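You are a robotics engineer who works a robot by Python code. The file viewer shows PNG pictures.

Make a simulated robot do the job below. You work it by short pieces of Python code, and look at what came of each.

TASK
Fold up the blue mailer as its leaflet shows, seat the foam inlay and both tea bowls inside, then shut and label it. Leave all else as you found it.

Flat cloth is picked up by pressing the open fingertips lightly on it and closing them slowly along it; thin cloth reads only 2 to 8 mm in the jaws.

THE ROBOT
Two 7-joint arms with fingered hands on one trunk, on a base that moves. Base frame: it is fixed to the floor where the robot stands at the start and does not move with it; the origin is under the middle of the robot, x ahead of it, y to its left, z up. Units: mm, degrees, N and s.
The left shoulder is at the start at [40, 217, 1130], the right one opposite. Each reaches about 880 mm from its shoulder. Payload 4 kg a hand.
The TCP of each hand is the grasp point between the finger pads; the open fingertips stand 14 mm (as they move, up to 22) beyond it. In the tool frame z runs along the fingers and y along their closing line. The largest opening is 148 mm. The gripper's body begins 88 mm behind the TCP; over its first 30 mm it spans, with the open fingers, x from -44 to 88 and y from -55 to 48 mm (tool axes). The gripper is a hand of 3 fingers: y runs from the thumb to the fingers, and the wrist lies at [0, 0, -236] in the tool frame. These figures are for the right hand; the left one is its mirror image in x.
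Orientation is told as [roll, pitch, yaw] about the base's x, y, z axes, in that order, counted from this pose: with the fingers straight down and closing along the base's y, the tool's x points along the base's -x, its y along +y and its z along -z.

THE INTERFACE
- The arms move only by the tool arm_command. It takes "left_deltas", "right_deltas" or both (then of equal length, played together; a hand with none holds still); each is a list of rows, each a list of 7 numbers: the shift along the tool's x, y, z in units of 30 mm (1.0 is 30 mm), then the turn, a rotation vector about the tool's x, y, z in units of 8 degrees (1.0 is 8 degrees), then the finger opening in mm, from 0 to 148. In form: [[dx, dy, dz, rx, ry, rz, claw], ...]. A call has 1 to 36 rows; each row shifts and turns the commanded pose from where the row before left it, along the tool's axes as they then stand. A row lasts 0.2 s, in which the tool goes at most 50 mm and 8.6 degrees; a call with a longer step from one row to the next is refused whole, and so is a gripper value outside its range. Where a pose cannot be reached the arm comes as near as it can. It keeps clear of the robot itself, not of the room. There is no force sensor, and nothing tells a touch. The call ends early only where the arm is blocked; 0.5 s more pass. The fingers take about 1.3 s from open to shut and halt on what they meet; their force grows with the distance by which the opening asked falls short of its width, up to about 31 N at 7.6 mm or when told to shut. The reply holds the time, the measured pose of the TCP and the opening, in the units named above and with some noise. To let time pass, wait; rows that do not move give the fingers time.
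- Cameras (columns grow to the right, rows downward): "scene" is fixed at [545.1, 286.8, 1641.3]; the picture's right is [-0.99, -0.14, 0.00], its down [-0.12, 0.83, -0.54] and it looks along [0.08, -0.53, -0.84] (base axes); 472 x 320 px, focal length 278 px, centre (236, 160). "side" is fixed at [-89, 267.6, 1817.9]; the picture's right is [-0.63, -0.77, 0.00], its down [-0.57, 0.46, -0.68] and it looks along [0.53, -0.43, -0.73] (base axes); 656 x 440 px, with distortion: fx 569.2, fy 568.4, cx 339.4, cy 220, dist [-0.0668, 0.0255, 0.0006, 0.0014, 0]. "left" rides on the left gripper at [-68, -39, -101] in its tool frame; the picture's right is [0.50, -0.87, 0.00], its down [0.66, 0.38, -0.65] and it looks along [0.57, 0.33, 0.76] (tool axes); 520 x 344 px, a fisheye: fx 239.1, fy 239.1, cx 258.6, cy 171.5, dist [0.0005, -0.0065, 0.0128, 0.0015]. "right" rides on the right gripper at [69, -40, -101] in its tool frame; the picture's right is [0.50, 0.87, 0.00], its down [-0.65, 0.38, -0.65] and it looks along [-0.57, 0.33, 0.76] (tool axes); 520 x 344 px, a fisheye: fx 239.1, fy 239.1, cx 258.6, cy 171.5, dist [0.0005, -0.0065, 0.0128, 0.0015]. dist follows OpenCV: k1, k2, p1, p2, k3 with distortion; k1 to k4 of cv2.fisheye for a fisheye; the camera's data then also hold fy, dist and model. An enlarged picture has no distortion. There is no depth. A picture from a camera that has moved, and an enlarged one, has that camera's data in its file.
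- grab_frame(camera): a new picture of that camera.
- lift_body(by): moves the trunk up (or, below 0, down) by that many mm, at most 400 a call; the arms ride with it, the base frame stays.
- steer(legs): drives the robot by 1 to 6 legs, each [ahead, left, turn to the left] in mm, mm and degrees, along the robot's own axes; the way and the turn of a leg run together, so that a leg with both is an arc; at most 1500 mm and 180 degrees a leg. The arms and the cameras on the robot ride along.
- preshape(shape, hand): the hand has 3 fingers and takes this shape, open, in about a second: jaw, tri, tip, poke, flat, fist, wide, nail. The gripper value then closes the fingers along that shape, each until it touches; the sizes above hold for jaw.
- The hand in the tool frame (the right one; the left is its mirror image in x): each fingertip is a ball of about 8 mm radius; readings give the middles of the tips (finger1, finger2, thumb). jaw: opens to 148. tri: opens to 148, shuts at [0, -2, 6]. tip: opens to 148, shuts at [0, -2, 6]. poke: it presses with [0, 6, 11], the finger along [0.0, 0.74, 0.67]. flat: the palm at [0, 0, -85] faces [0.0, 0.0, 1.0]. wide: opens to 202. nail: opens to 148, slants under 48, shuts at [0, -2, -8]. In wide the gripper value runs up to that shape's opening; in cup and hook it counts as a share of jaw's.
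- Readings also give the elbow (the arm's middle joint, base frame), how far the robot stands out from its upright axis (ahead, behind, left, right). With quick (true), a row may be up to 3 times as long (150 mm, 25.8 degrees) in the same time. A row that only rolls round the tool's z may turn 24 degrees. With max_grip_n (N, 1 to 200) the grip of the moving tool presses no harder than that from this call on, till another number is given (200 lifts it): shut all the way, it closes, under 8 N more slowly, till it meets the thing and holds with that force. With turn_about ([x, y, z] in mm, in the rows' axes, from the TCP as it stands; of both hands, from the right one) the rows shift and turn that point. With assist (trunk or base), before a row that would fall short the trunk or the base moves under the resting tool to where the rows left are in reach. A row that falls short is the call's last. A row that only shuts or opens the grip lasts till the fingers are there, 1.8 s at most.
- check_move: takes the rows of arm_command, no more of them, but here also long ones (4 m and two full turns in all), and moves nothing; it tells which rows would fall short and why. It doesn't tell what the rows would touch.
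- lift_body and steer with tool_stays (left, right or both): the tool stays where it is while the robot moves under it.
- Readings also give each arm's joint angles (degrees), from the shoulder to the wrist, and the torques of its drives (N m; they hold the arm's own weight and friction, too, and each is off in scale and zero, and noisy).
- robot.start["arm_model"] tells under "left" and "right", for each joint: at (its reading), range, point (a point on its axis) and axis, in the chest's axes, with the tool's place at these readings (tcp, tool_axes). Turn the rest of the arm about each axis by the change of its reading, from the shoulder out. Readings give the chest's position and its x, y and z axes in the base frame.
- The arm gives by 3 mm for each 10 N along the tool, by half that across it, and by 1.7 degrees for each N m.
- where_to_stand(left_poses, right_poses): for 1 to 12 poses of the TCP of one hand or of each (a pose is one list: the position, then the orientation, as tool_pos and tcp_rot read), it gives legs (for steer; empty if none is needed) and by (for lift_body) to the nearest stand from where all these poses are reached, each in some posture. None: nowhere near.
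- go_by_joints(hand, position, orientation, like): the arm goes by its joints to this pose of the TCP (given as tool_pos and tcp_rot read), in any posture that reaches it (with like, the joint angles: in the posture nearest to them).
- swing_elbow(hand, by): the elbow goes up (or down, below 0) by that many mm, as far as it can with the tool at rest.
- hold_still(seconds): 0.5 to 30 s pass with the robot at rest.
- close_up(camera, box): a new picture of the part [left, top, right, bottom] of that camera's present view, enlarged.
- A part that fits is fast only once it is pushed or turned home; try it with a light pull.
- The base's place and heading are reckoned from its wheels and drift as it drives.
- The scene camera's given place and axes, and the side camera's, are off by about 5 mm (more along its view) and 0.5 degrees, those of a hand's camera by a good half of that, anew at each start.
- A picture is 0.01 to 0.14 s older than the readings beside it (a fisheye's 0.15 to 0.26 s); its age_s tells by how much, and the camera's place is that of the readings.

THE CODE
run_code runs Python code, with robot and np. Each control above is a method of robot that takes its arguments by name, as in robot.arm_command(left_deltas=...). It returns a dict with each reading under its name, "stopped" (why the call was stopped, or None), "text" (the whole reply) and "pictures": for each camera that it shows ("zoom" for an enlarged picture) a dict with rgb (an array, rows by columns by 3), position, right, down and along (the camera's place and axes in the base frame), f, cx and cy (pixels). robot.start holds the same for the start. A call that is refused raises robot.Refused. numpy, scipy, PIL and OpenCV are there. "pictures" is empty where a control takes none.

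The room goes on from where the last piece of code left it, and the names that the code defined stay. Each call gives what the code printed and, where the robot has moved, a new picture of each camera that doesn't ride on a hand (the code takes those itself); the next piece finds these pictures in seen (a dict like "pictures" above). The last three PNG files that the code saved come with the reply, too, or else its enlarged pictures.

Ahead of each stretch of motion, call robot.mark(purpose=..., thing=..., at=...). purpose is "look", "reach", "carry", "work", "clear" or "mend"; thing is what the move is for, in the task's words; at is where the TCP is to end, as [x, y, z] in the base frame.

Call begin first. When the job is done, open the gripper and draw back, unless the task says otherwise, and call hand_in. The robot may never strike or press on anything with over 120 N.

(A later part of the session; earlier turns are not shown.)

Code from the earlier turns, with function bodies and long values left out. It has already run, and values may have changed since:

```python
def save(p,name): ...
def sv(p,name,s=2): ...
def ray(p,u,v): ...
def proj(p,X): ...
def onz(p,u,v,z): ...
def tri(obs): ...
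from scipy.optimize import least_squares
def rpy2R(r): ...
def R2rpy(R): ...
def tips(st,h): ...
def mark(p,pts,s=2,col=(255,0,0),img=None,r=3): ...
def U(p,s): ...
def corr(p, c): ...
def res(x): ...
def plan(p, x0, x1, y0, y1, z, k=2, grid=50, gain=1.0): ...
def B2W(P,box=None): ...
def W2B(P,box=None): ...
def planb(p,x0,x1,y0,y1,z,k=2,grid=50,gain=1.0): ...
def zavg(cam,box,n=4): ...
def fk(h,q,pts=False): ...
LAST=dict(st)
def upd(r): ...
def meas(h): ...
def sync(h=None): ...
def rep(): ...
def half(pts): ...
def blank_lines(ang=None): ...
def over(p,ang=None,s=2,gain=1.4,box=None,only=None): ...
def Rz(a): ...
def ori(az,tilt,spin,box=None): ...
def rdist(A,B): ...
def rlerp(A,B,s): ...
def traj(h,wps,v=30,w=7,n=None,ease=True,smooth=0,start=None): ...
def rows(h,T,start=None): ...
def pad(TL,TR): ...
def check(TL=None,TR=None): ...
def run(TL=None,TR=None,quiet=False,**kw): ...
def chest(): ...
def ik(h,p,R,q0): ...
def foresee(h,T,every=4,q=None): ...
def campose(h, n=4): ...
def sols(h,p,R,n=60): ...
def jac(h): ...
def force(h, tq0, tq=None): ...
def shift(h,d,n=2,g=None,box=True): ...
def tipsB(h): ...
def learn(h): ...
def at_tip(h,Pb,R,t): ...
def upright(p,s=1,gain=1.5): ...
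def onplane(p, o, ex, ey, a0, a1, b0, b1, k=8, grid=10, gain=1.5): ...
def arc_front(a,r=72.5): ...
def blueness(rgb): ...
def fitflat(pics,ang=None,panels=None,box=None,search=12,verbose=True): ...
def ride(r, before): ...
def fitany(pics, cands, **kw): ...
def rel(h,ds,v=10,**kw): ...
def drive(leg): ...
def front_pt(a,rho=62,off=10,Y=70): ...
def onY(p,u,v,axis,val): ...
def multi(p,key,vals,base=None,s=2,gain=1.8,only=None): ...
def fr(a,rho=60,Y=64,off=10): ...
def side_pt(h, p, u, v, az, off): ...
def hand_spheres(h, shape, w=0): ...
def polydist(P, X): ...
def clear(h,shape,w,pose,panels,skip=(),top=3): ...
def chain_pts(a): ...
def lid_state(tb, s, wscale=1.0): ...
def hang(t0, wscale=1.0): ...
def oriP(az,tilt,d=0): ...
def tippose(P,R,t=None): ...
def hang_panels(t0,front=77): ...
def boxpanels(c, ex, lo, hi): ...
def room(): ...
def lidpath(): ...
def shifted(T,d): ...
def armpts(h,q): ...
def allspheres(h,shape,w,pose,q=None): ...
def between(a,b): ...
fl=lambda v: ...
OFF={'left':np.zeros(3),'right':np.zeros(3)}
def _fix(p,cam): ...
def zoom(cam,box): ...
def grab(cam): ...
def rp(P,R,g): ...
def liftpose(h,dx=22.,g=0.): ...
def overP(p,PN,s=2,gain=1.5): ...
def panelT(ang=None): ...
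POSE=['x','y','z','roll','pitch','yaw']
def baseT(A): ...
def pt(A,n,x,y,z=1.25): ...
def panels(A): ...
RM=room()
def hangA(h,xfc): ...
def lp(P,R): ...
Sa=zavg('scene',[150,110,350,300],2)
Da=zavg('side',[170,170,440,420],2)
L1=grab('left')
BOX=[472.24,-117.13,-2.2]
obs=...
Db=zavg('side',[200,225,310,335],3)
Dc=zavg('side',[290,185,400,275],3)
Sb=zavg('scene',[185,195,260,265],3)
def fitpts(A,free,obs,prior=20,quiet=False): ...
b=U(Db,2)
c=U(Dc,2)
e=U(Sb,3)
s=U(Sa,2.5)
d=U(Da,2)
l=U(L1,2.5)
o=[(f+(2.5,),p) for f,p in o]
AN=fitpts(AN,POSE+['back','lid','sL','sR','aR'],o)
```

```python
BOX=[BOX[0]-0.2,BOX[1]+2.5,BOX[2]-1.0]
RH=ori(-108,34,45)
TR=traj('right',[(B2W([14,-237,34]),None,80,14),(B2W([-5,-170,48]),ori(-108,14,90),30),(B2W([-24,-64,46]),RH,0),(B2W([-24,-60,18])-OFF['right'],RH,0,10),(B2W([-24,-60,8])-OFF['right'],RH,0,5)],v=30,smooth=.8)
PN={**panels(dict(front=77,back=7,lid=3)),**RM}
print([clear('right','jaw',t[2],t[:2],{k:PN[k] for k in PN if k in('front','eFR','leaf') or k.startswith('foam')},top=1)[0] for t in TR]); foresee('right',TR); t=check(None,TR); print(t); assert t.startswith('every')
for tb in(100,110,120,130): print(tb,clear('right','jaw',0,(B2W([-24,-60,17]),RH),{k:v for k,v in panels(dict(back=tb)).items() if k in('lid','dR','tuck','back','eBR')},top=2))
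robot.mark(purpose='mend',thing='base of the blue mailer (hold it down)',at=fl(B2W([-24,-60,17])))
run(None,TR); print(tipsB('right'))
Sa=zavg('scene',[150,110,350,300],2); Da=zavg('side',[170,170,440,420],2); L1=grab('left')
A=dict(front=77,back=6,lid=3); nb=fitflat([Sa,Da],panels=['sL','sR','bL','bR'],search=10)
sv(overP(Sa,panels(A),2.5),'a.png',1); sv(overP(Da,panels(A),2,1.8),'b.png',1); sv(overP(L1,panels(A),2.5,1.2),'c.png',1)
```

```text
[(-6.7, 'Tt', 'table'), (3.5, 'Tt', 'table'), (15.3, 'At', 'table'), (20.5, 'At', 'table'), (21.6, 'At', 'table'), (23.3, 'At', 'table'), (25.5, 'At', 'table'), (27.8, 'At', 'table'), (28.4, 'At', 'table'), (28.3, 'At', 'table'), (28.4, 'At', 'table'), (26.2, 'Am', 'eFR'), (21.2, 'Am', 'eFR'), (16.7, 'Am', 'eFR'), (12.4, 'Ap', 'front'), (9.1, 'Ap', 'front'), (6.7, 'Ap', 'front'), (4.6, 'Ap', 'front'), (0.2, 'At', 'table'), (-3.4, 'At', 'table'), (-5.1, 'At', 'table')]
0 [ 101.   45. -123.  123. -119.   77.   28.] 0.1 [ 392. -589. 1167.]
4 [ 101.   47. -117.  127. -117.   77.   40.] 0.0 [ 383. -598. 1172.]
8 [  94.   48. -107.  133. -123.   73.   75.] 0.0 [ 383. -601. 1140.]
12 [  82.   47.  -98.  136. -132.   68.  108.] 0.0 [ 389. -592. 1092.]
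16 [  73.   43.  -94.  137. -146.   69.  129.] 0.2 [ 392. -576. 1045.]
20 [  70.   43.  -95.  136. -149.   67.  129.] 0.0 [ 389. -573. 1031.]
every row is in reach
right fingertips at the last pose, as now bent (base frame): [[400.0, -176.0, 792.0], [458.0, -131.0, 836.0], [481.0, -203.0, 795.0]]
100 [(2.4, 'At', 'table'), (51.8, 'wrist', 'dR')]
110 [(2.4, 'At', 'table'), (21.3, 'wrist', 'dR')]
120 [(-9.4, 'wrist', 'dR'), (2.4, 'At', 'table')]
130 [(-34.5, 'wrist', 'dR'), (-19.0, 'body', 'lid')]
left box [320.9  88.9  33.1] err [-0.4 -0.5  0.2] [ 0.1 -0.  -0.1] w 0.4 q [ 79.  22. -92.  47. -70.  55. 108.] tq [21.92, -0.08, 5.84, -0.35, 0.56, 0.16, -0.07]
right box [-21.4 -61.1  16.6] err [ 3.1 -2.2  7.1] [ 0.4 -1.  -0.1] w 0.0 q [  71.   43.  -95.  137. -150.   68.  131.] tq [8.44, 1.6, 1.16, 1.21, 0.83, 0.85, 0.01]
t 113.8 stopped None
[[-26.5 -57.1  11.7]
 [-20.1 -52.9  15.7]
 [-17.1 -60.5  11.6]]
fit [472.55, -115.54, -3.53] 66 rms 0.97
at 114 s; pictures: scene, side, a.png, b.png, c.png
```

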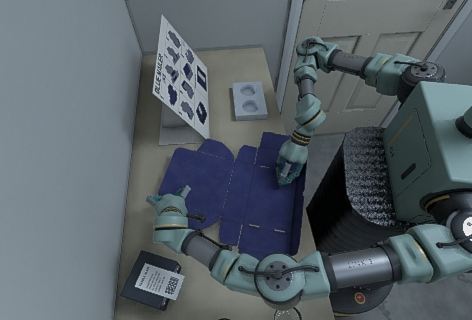

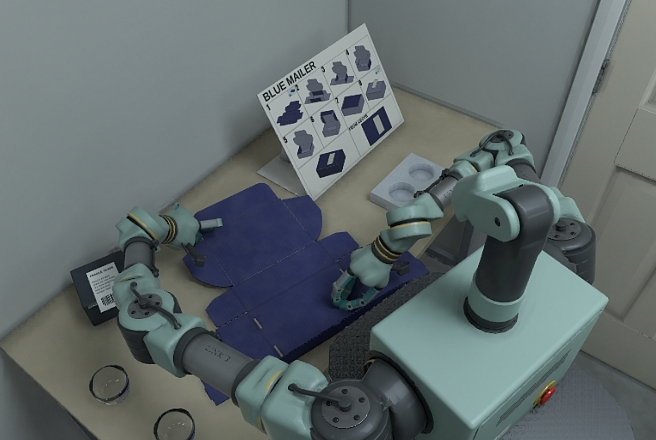

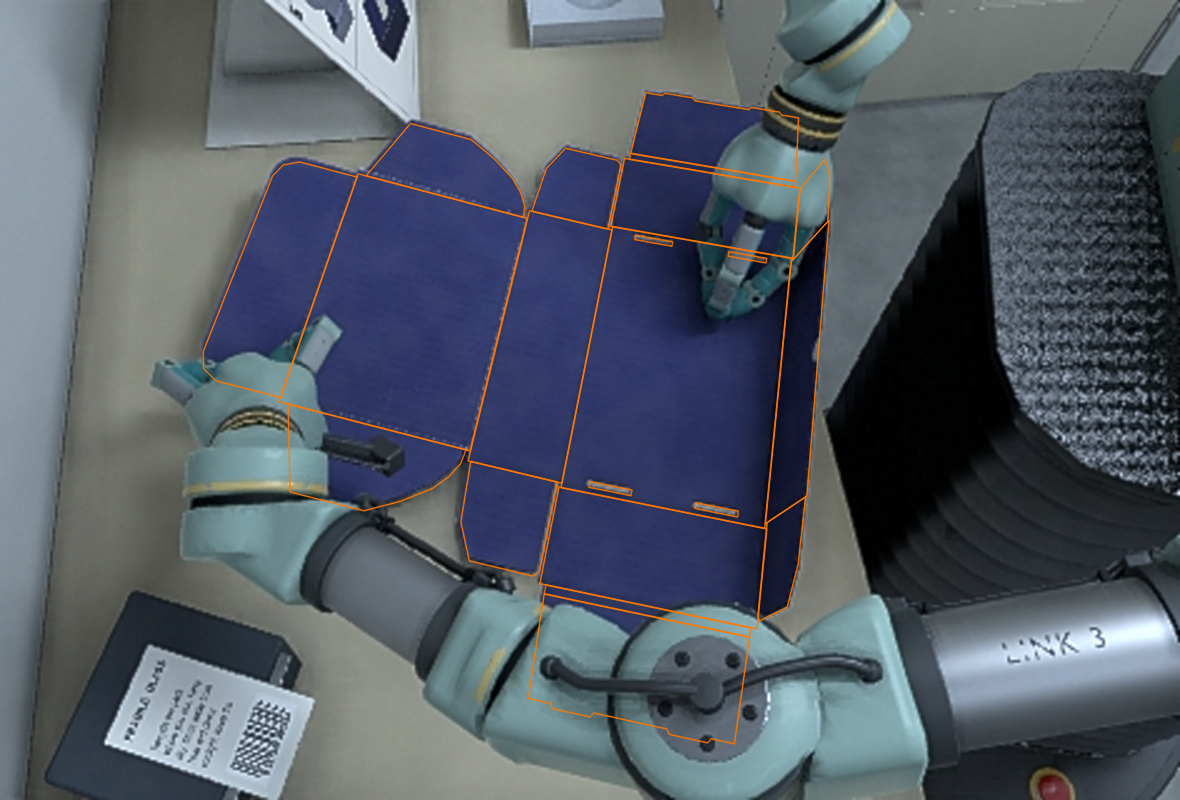

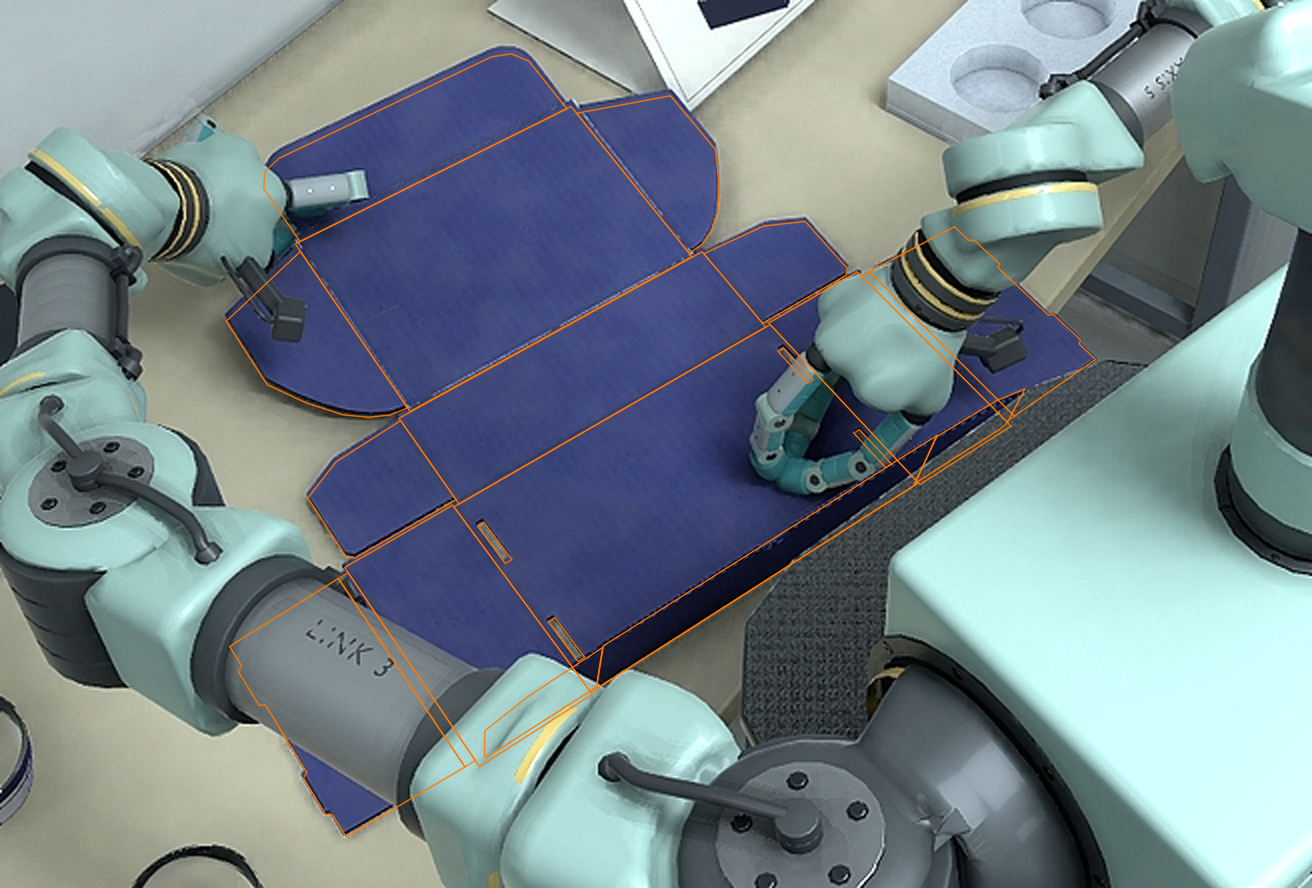

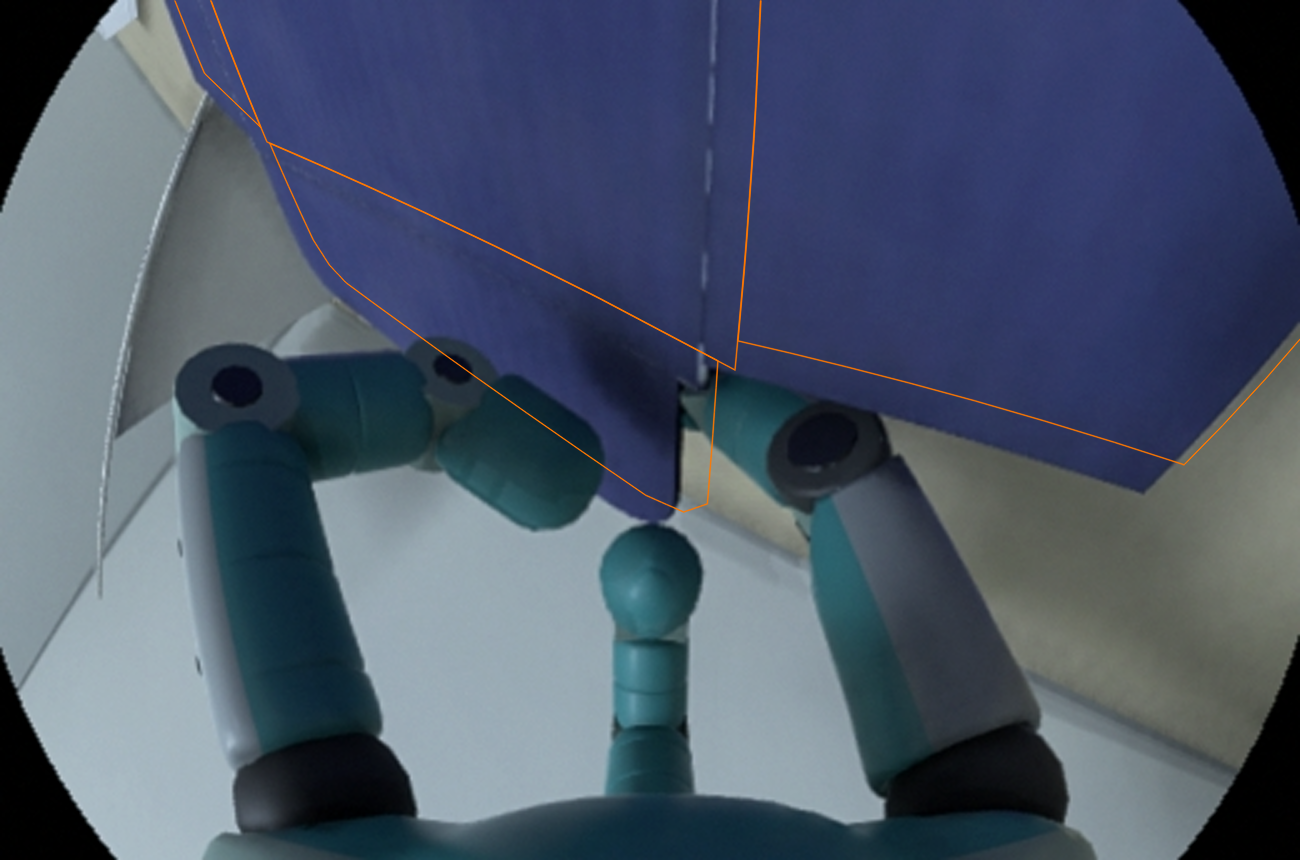

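```python
BOX=list(nb)
A0=dict(front=77,back=6,lid=3)
ps=zavg('scene',[150,110,350,300]); pd=zavg('side',[170,170,440,420])
sv(over(ps,A0,1),'a.png',1); sv(over(pd,A0,1),'b.png',1)
pl=grab('left'); pr=grab('right')
sv(np.vstack([over(pl,A0,2),over(pr,A0,2)]),'c.png',1)
rep()
```

```text
left box [319.8  91.6  33.1] err [-0.4 -0.5  0.2] [ 0.1 -0.  -0.1] w 0.4 q [ 79.  22. -92.  47. -70.  55. 108.] tq [21.92, -0.08, 5.84, -0.35, 0.56, 0.16, -0.07]
right box [-21.6 -60.3  16.6] err [ 3.1 -2.2  7.1] [ 0.4 -1.  -0.1] w 0.0 q [  71.   43.  -95.  137. -150.   68.  131.] tq [8.44, 1.6, 1.16, 1.21, 0.83, 0.85, 0.01]
t 113.8 stopped None
at 114 s; pictures: a.png, b.png, c.png
```

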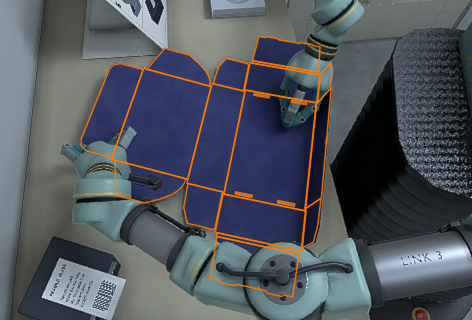

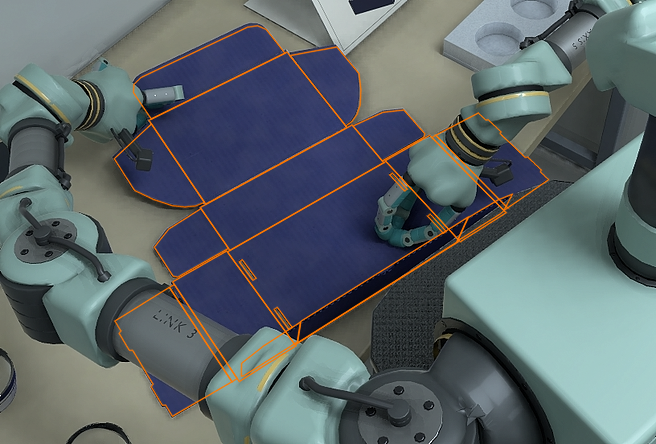

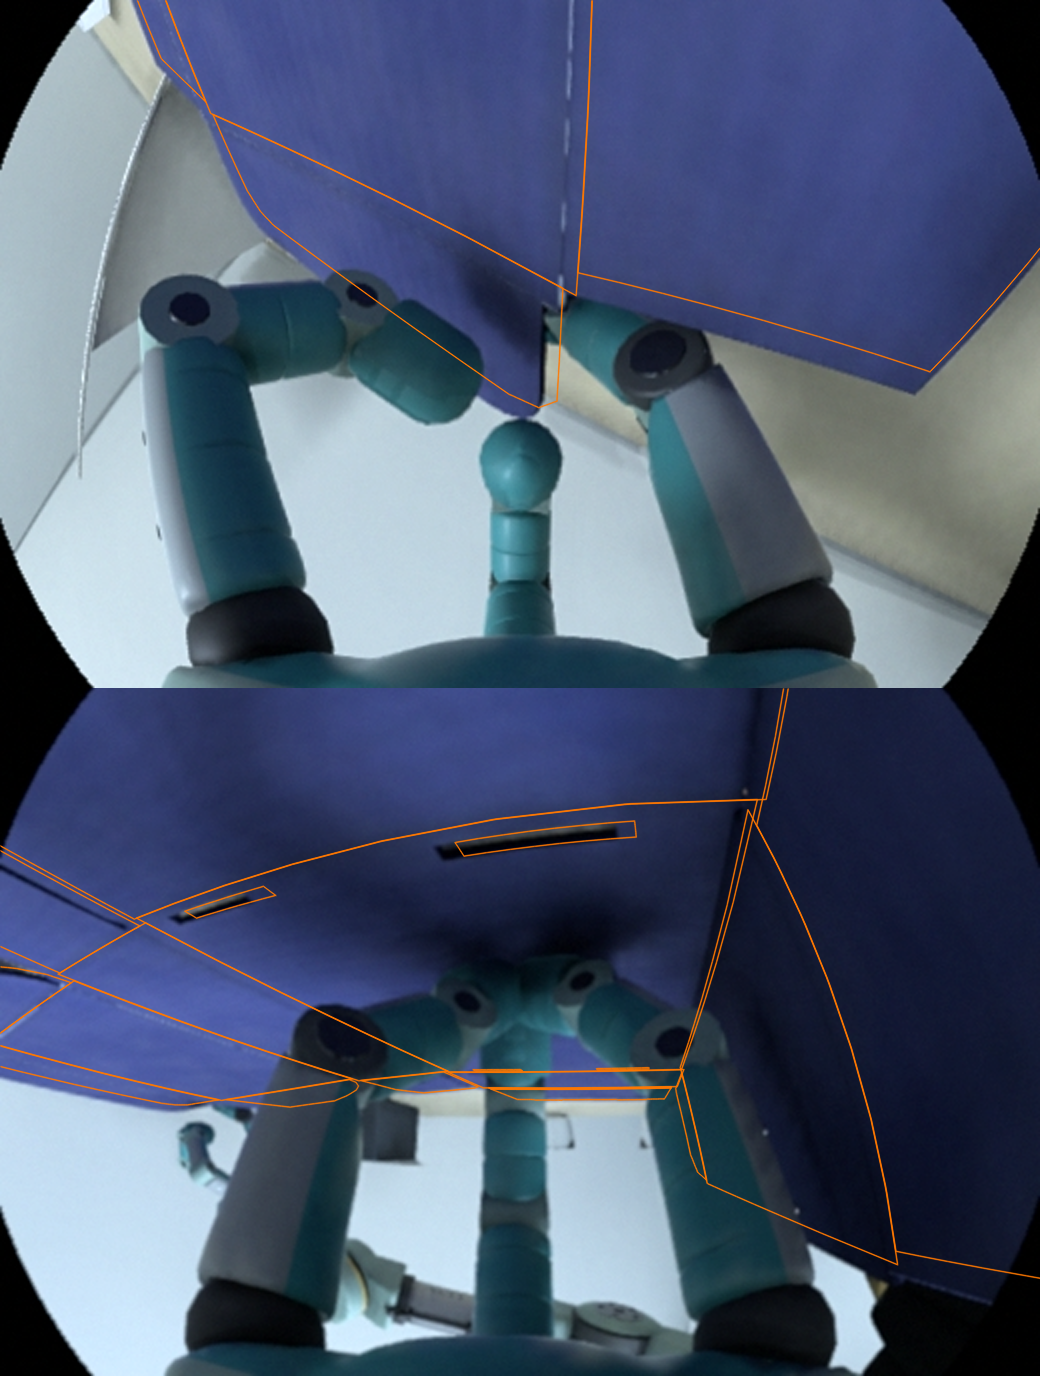

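```python
print(tipsB('left'))
SK=[('Tt',('tuck','lid','back')),('Td',('tuck','lid','back'))]
q=np.array(LAST['left_joint angles']); qr=np.array(LAST['right_joint angles'])
RS=allspheres('right','jaw',0,meas('right'),qr)
for a,P,R in lidpath():
    P=np.array(P,float); 
    A=dict(front=77,back=a[0],lid=a[1],tuck=a[2],y=-5); PN=panels(A)
    if P[1]>85: P[1]=81
    pose=tippose(P,R); q,e,el=ik('left',pose[0],R,q)
    print(a.round(0),round(a.sum()),P.round(0),'q',q.round(0),round(e,1),clear('left','poke',0,pose,PN,SK,3),'|R',clear('right','jaw',0,meas('right'),{k:v for k,v in PN.items() if k in('lid','dR','tuck','eBR','back')},(),3)[1:2],between(allspheres('left','poke',0,pose,q),RS))
```

```text
[[297.9  97.3  63.1]
 [326.1 113.6  62.8]
 [321.5  88.8  28.1]]
[1. 4. 1.] 6 [327.  81.  11.] q [ 80.  14. -97.  35. -72.  61. 106.] 0.0 [(-1.7, 'Tm', 'tuck'), (2.0, 'Td', 'table'), (4.0, 'Tm', 'lid')] |R [(74.9, 'Tm', 'back')] (272.0, 'cam', 'Bm')
[5. 7. 2.] 14 [324.  81.  36.] q [ 78.  21. -90.  45. -68.  54. 106.] 0.0 [(0.6, 'Tm', 'tuck'), (4.8, 'Tm', 'lid'), (7.0, 'Tm', 'dL')] |R [(74.9, 'Tm', 'back')] (271.8, 'cam', 'Bm')
[10. 11.  2.] 23 [317.  81.  69.] q [ 75.  26. -83.  51. -64.  52. 100.] 0.1 [(2.1, 'Tm', 'tuck'), (5.9, 'Tm', 'lid'), (7.4, 'Tp', 'dL')] |R [(74.9, 'Tm', 'back')] (272.7, 'cam', 'Bm')
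[15. 15.  3.] 33 [305.  81. 102.] q [ 76.  29. -82.  55. -62.  55.  98.] 0.0 [(2.2, 'Tm', 'tuck'), (6.4, 'Tm', 'lid'), (10.3, 'Tm', 'dL')] |R [(74.9, 'Tm', 'back')] (274.3, 'cam', 'Bm')
[22. 21.  4.] 47 [280.  81. 144.] q [ 81.  31. -82.  58. -62.  64.  94.] 0.0 [(2.6, 'Tm', 'tuck'), (8.8, 'Tm', 'lid'), (15.1, 'Tm', 'dL')] |R [(74.9, 'Tm', 'back')] (283.6, 'Bm', 'Bp')
[30. 28.  5.] 63 [241.  81. 184.] q [ 84.  34. -83.  63. -62.  72.  91.] 0.0 [(3.7, 'Tm', 'tuck'), (11.7, 'Tm', 'lid'), (18.0, 'Tm', 'dL')] |R [(74.9, 'Tm', 'back')] (279.5, 'Bm', 'Bp')
[38. 35.  6.] 79 [191.  81. 215.] q [ 87.  40. -83.  75. -62.  73.  94.] 0.0 [(4.0, 'Tm', 'tuck'), (12.9, 'Tm', 'lid'), (18.8, 'Td', 'dL')] |R [(74.9, 'Tm', 'back')] (264.6, 'Bm', 'body')
[45. 42.  7.] 94 [142.  81. 230.] q [ 88.  44. -82.  84. -61.  74.  95.] 0.0 [(4.0, 'Bt', 'tuck'), (13.4, 'Tm', 'lid'), (18.9, 'Td', 'dL')] |R [(74.9, 'Tm', 'back')] (241.7, 'Tt', 'Bp')
[52. 48.  8.] 108 [ 96.  81. 235.] q [ 88.  50. -82.  97. -61.  69. 102.] 0.0 [(3.2, 'Bd', 'tuck'), (13.2, 'Tm', 'lid'), (18.8, 'Td', 'dL')] |R [(74.9, 'Tm', 'back')] (216.4, 'Tt', 'body')
[60. 48.  8.] 116 [ 63.  81. 235.] q [ 90.  54. -83. 105. -64.  66. 109.] 0.1 [(2.7, 'Bd', 'tuck'), (14.8, 'Tm', 'lid'), (20.0, 'Td', 'dL')] |R [(74.9, 'Tm', 'back')] (200.5, 'Tt', 'body')
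[68. 48.  8.] 124 [ 30.  81. 231.] q [ 94.  55. -85. 112. -68.  67. 116.] 0.0 [(3.8, 'Bd', 'tuck'), (17.4, 'Tm', 'lid'), (22.0, 'Td', 'dL')] |R [(55.2, 'wrist', 'tuck')] (186.3, 'Tt', 'body')
[76. 48.  8.] 132 [ -2.  81. 222.] q [ 98.  55. -88. 118. -73.  70. 123.] 0.0 [(6.1, 'Tm', 'tuck'), (20.7, 'Tm', 'lid'), (24.6, 'Td', 'dL')] |R [(33.2, 'wrist', 'tuck')] (174.5, 'Tt', 'body')
[85. 48.  8.] 141 [-35.  81. 207.] q [102.  54. -91. 123. -77.  73. 131.] 0.0 [(8.1, 'Tm', 'tuck'), (23.4, 'Tm', 'lid'), (26.9, 'Td', 'dL')] |R [(9.2, 'wrist', 'dR')] (164.7, 'Tt', 'body')
[95. 48.  8.] 151 [-69.  81. 185.] q [105.  51. -95. 130. -83.  75. 140.] 0.0 [(10.8, 'Tm', 'tuck'), (25.7, 'Tm', 'lid'), (28.4, 'Td', 'dL')] |R [(-4.4, 'body', 'lid')] (157.9, 'Tt', 'Bp')
[105.  48.   7.] 161 [-99.  81. 157.] q [106.  48. -98. 137. -89.  75. 149.] 0.0 [(13.1, 'Tm', 'tuck'), (26.7, 'Tm', 'lid'), (29.0, 'Td', 'dL')] |R [(-23.6, 'body', 'lid')] (149.8, 'Ad', 'Bp')
[112.  43.   1.] 155 [-62.  80. 132.] q [ 105.   44. -102.  130.  -94.   76.  147.] 0.0 [(5.9, 'Td', 'dL'), (12.4, 'Tm', 'lid'), (19.1, 'Tm', 'tuck')] |R [(-24.3, 'body', 'lid')] (130.7, 'Ad', 'Bp')
[120.  36.   1.] 156 [-26.  65. 104.] q [ 101.   39. -104.  123.  -96.   75.  144.] 0.0 [(11.7, 'Tm', 'lid'), (12.7, 'Td', 'dL'), (31.0, 'Bm', 'tuck')] |R [(-19.4, 'body', 'lid')] (102.4, 'Tt', 'Bm')
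[128.  26.   1.] 154 [ 3. 45. 84.] q [  98.   35. -104.  115.  -96.   73.  142.] 0.0 [(11.6, 'Tm', 'lid'), (25.2, 'Tm', 'dL'), (36.4, 'Tm', 'back')] |R [(-15.9, 'body', 'lid')] (81.9, 'Tt', 'Bm')
[137.  12.   1.] 149 [22. 30. 63.] q [  96.   30. -106.  111.  -98.   73.  142.] 0.0 [(11.8, 'Tm', 'lid'), (15.6, 'Tm', 'back'), (36.0, 'Tm', 'dL')] |R [(-13.3, 'body', 'lid')] (58.7, 'Bd', 'Bm')
[145.   8.   1.] 153 [31. 20. 44.] q [  96.   26. -108.  108. -101.   73.  144.] 0.0 [(12.4, 'Tm', 'back'), (12.6, 'Tm', 'lid'), (33.8, 'Tt', 'base')] |R [(-11.2, 'body', 'lid')] (41.4, 'Bm', 'Bm')
[152.   8.   1.] 161 [28. 15. 38.] q [  96.   24. -109.  109. -103.   73.  147.] 0.0 [(14.2, 'Tm', 'back'), (14.9, 'Tm', 'lid'), (27.0, 'Tt', 'base')] |R [(-8.2, 'Ap', 'dR')] (31.0, 'Bm', 'Bm')
at 114 s; pictures: none, as the robot has not moved
```

```python
LP=lidpath()
def lw(i,Y=81):
    a,P,R=LP[i]; P=np.array(P,float); P[1]=min(P[1],Y); return lp(P,R)
W=[lp([322,82,36],LP[1][2])+(8,)]+[lw(i) for i in (2,3,4,5)]
T=traj('left',W,v=20,w=5,smooth=.6)
print(len(T),check(T))
robot.mark(purpose='work',thing='mailer back wall and lid',at=fl(T[-1][0]))
run(T)
A=dict(front=77,back=30,lid=28,tuck=5)
ps=zavg('scene',[150,110,350,300]); pd=zavg('side',[170,140,440,390])
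sv(over(ps,A,2),'a.png',1); sv(over(pd,A,1),'b.png',1)
pl=grab('left'); pr=grab('right')
sv(np.vstack([over(pl,A,2),over(pr,A,2)]),'c.png',1)
```

```text
12 every row is in reach
left fingertips at the last pose, as now bent (base frame): [[700.0, -24.0, 1014.0], [733.0, -20.0, 1014.0], [719.0, -49.0, 985.0]]
left box [241.7  85.5 187.7] err [ 0.1 -0.1  1.8] [-0.  -0.  -0.1] w 0.4 q [ 85.  35. -82.  64. -62.  72.  91.] tq [21.05, -0.4, 7.13, 0.24, 0.88, 0.38, 0.0]
right box [-21.8 -59.9  16.5] err [ 2.9 -1.8  7. ] [ 0.3 -0.9 -0.1] w 0.0 q [  71.   43.  -95.  137. -150.   68.  131.] tq [8.47, 1.4, 1.59, 0.89, 0.66, 0.79, -0.04]
t 117.5 stopped None
at 118 s; pictures: scene, side, a.png, b.png, c.png
```

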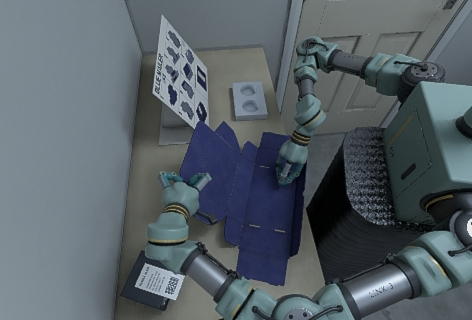

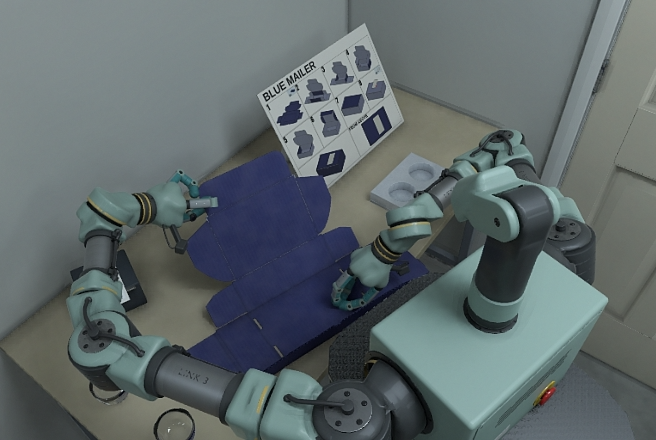

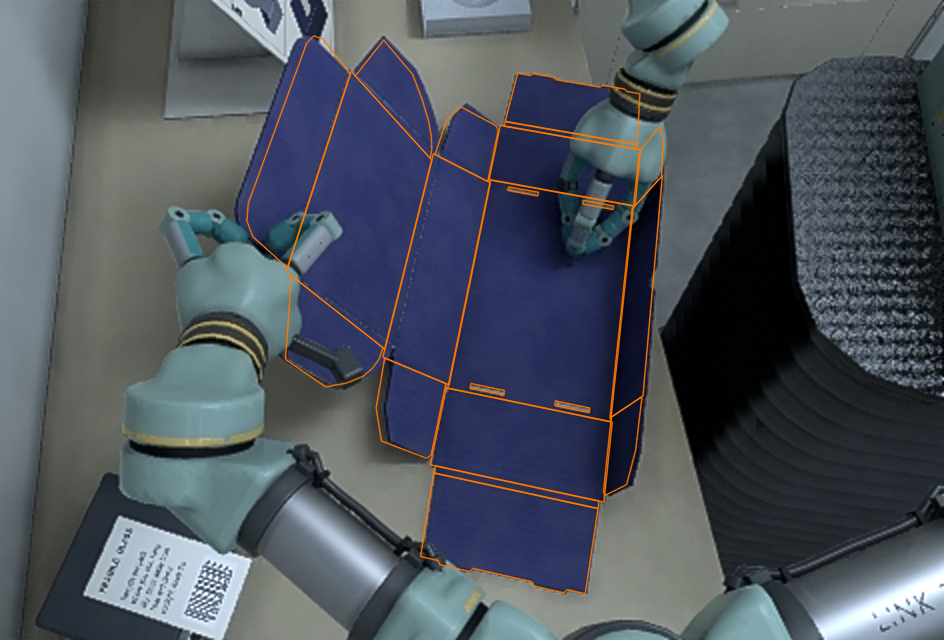

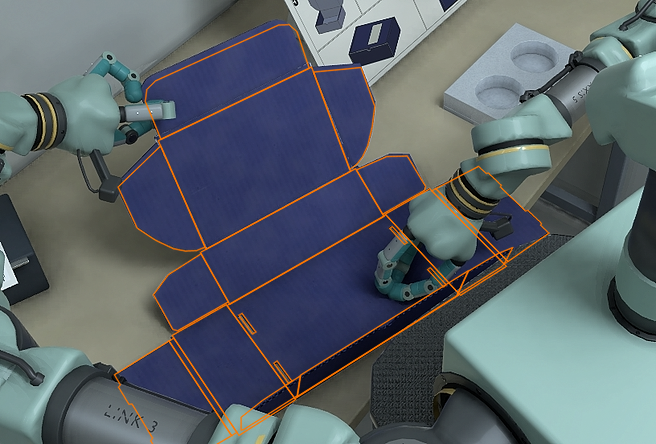

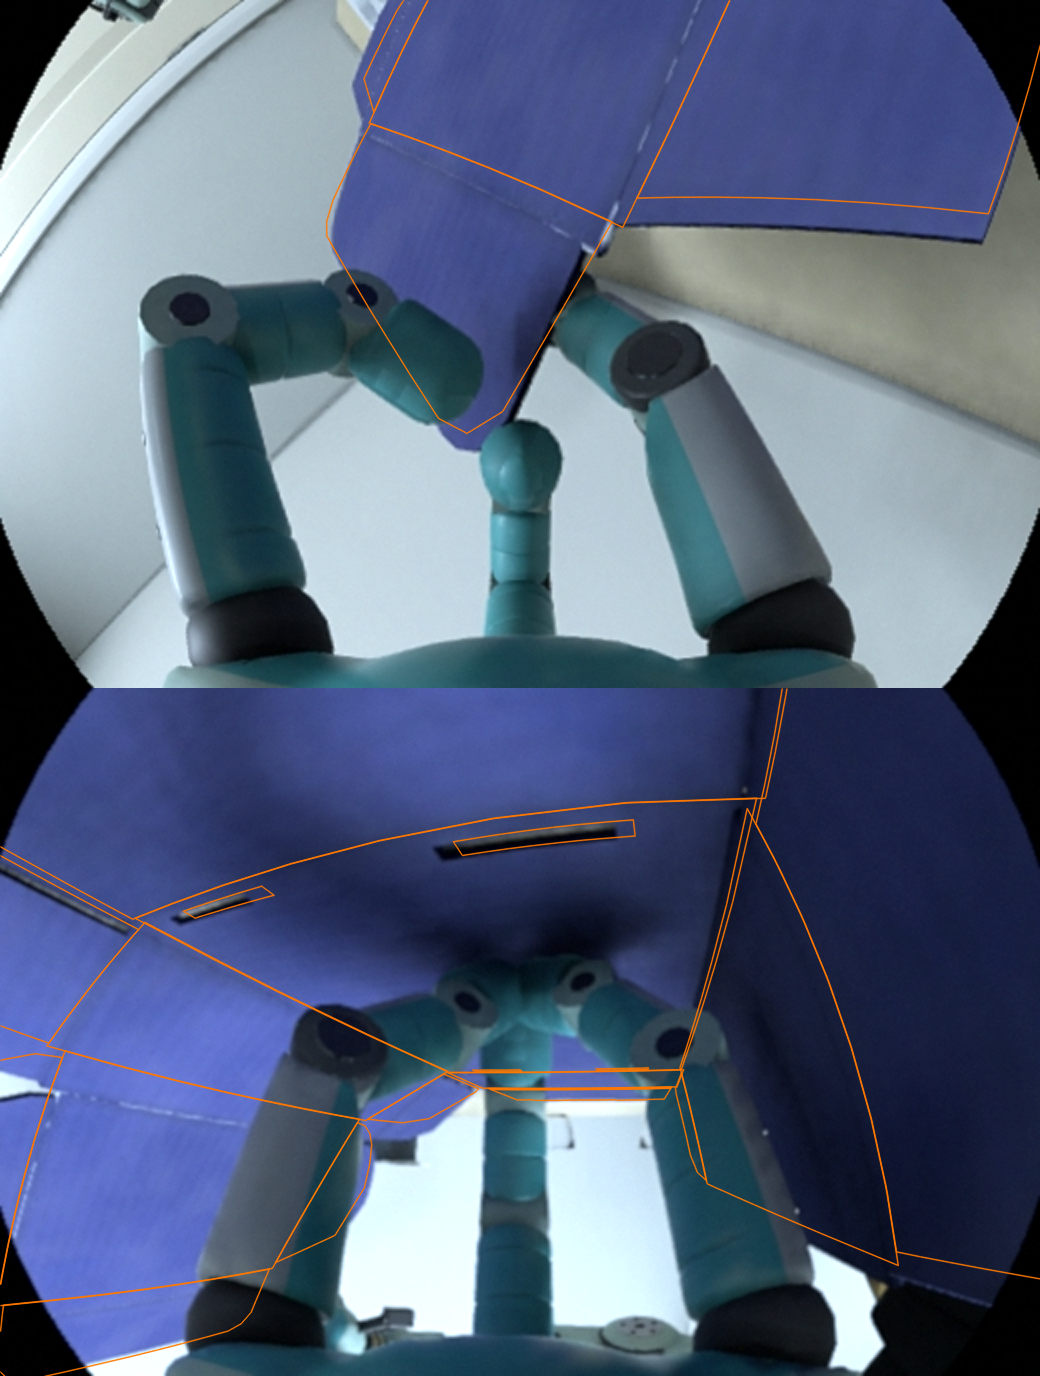

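```python
W=[lw(i) for i in (6,7,8,9)]
T=traj('left',W,v=24,w=5,smooth=.6)
print(len(T),check(T))
robot.mark(purpose='work',thing='mailer back wall and lid',at=fl(T[-1][0]))
run(T)
A=dict(front=77,back=65,lid=40,tuck=7)
def look(A,bs=[150,80,350,270],bd=[200,100,470,350],hands=True,s=2):
    global ps,pd,pl,pr
    ps=zavg('scene',bs); pd=zavg('side',bd)
    if A is False:
        sv(over(ps,False,s),'a.png',1); sv(over(pd,False,1.5),'b.png',1)
    else:
        PN=panels(A); sv(overP(ps,PN,s,1.4),'a.png',1); sv(overP(pd,PN,1.5,1.4),'b.png',1)
    if hands:
        pl=grab('left'); pr=grab('right')
        f=(lambda p: over(p,False,2)) if A is False else (lambda p: overP(p,PN,2,1.4))
        sv(np.vstack([f(pl),f(pr)]),'c.png',1)
look(A)
```

```text
10 every row is in reach
left fingertips at the last pose, as now bent (base frame): [[528.0, -12.0, 1066.0], [561.0, -14.0, 1066.0], [542.0, -39.0, 1037.0]]
left box [ 65.7  85.9 238.3] err [1.  0.4 1. ] [-0.5 -0.1  0. ] w 0.4 q [ 89.  54. -82. 106. -64.  66. 109.] tq [15.17, -0.41, 7.24, -0.25, 0.86, 0.54, 0.08]
right box [-22.4 -60.2  15.5] err [ 2.3 -2.   6. ] [ 0.3 -0.9 -0.1] w 0.0 q [  71.   43.  -95.  137. -150.   68.  130.] tq [9.3, 1.58, 1.29, 1.1, 0.59, 0.82, 0.06]
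t 120.1 stopped None
at 120 s; pictures: scene, side, a.png, b.png, c.png
```

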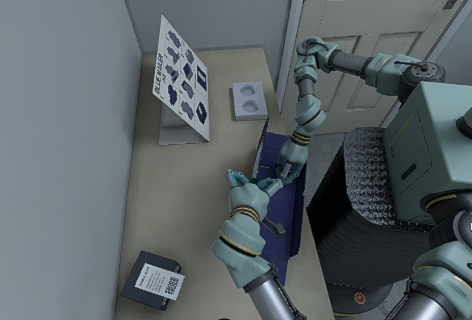

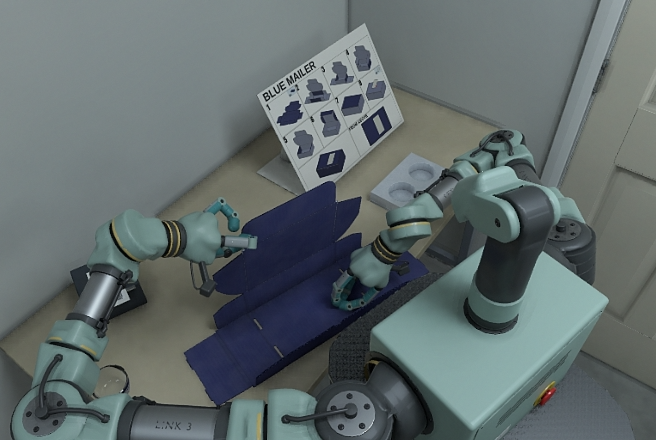

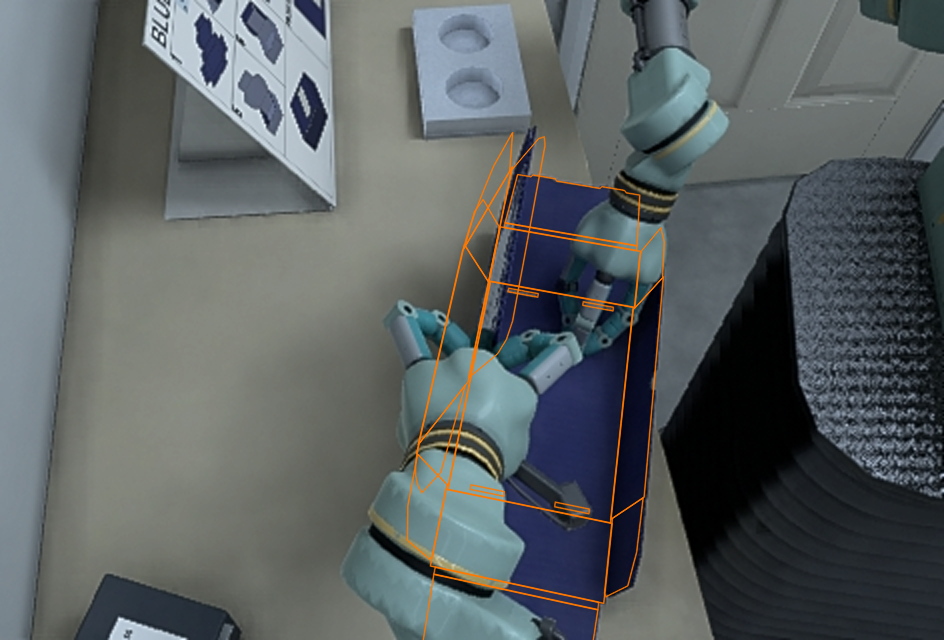

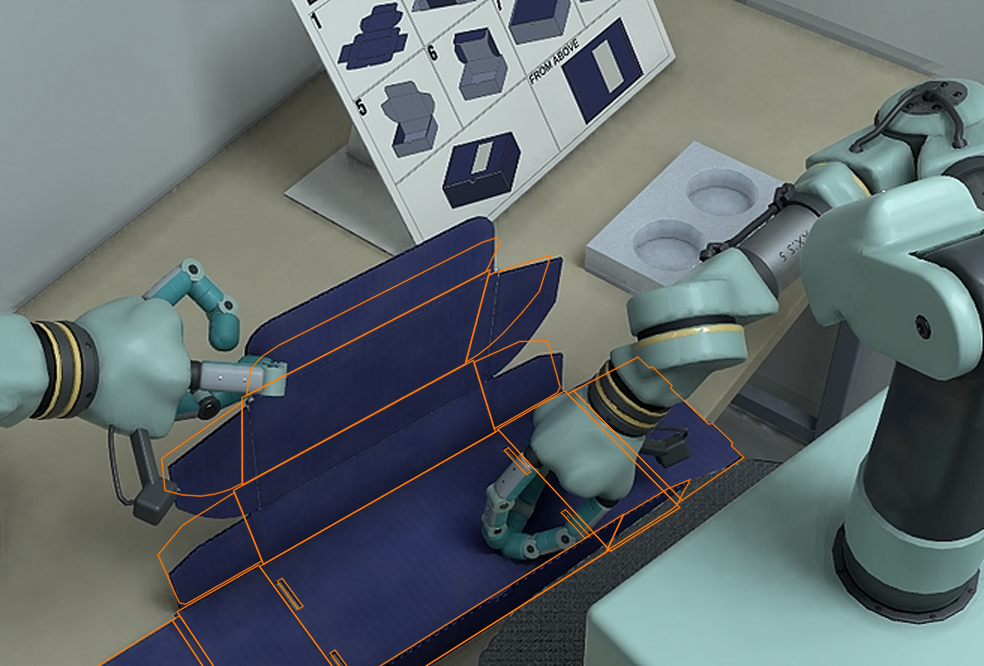

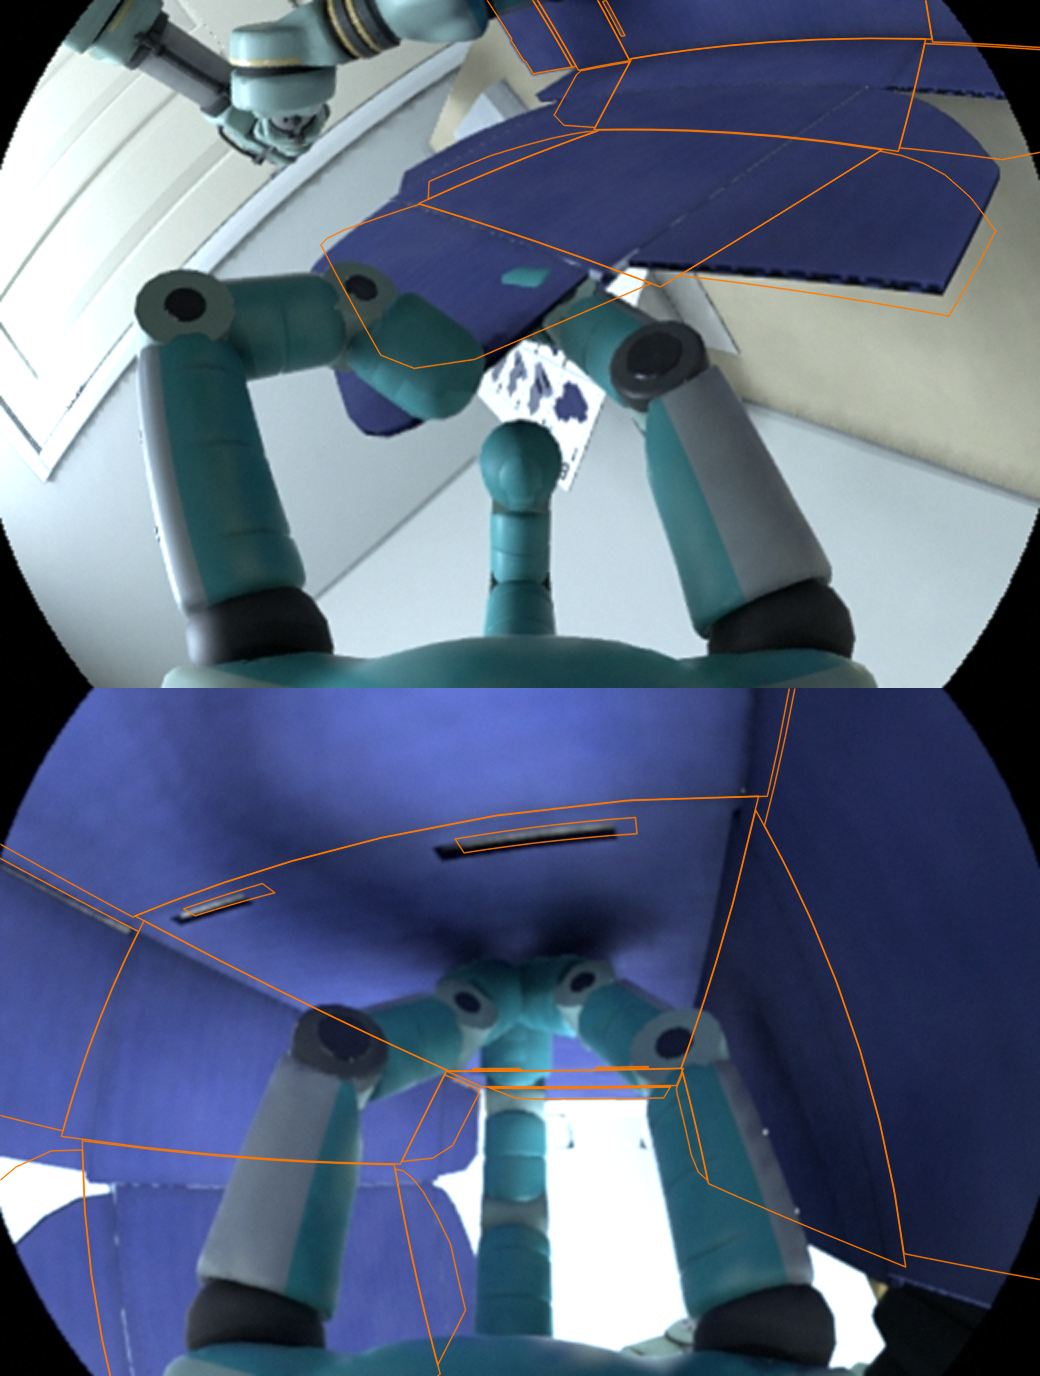

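```python
u=U(pd,1.5); ur=U(pr,2); ul=U(pl,2)
obs=[(('eBR',131,-187),u(562,353)),(('dR',269,-170.5),u(561,257)),(('eBL',131,187),u(169,574)),(('dL',269,170.5),u(168,470)),(('tuck',360,-96),u(488,218)),(('lid',298,106.5),u(245,400)),(('lid',149.5,106.5),u(259,511))]
A=fitpts(dict(front=77,back=88,lid=12,tuck=0),['back','lid','tuck'],obs)
PN=panels(A); sv(overP(pd,PN,1.5,1.4),'b.png',1); sv(np.vstack([overP(pl,PN,2),overP(pr,PN,2)]),'c.png',1)
print(tipsB('left'))
print(clear('right','jaw',0,meas('right'),{k:v for k,v in PN.items() if k in('lid','dR','tuck','eBR','back')},(),3))
```

```text
{'back': 90.7, 'lid': 6.6, 'tuck': -3.4} res mm [1.3 1.6 2.3 4.4 1.5 2.5 4.1]
[[ 47.1 109.2 263.8]
 [ 81.9 108.2 263.7]
 [ 66.5  81.1 234.5]]
[(0.8, 'At', 'table'), (65.3, 'Tm', 'back'), (65.6, 'Tm', 'eBR')]
at 120 s; pictures: b.png, c.png
```

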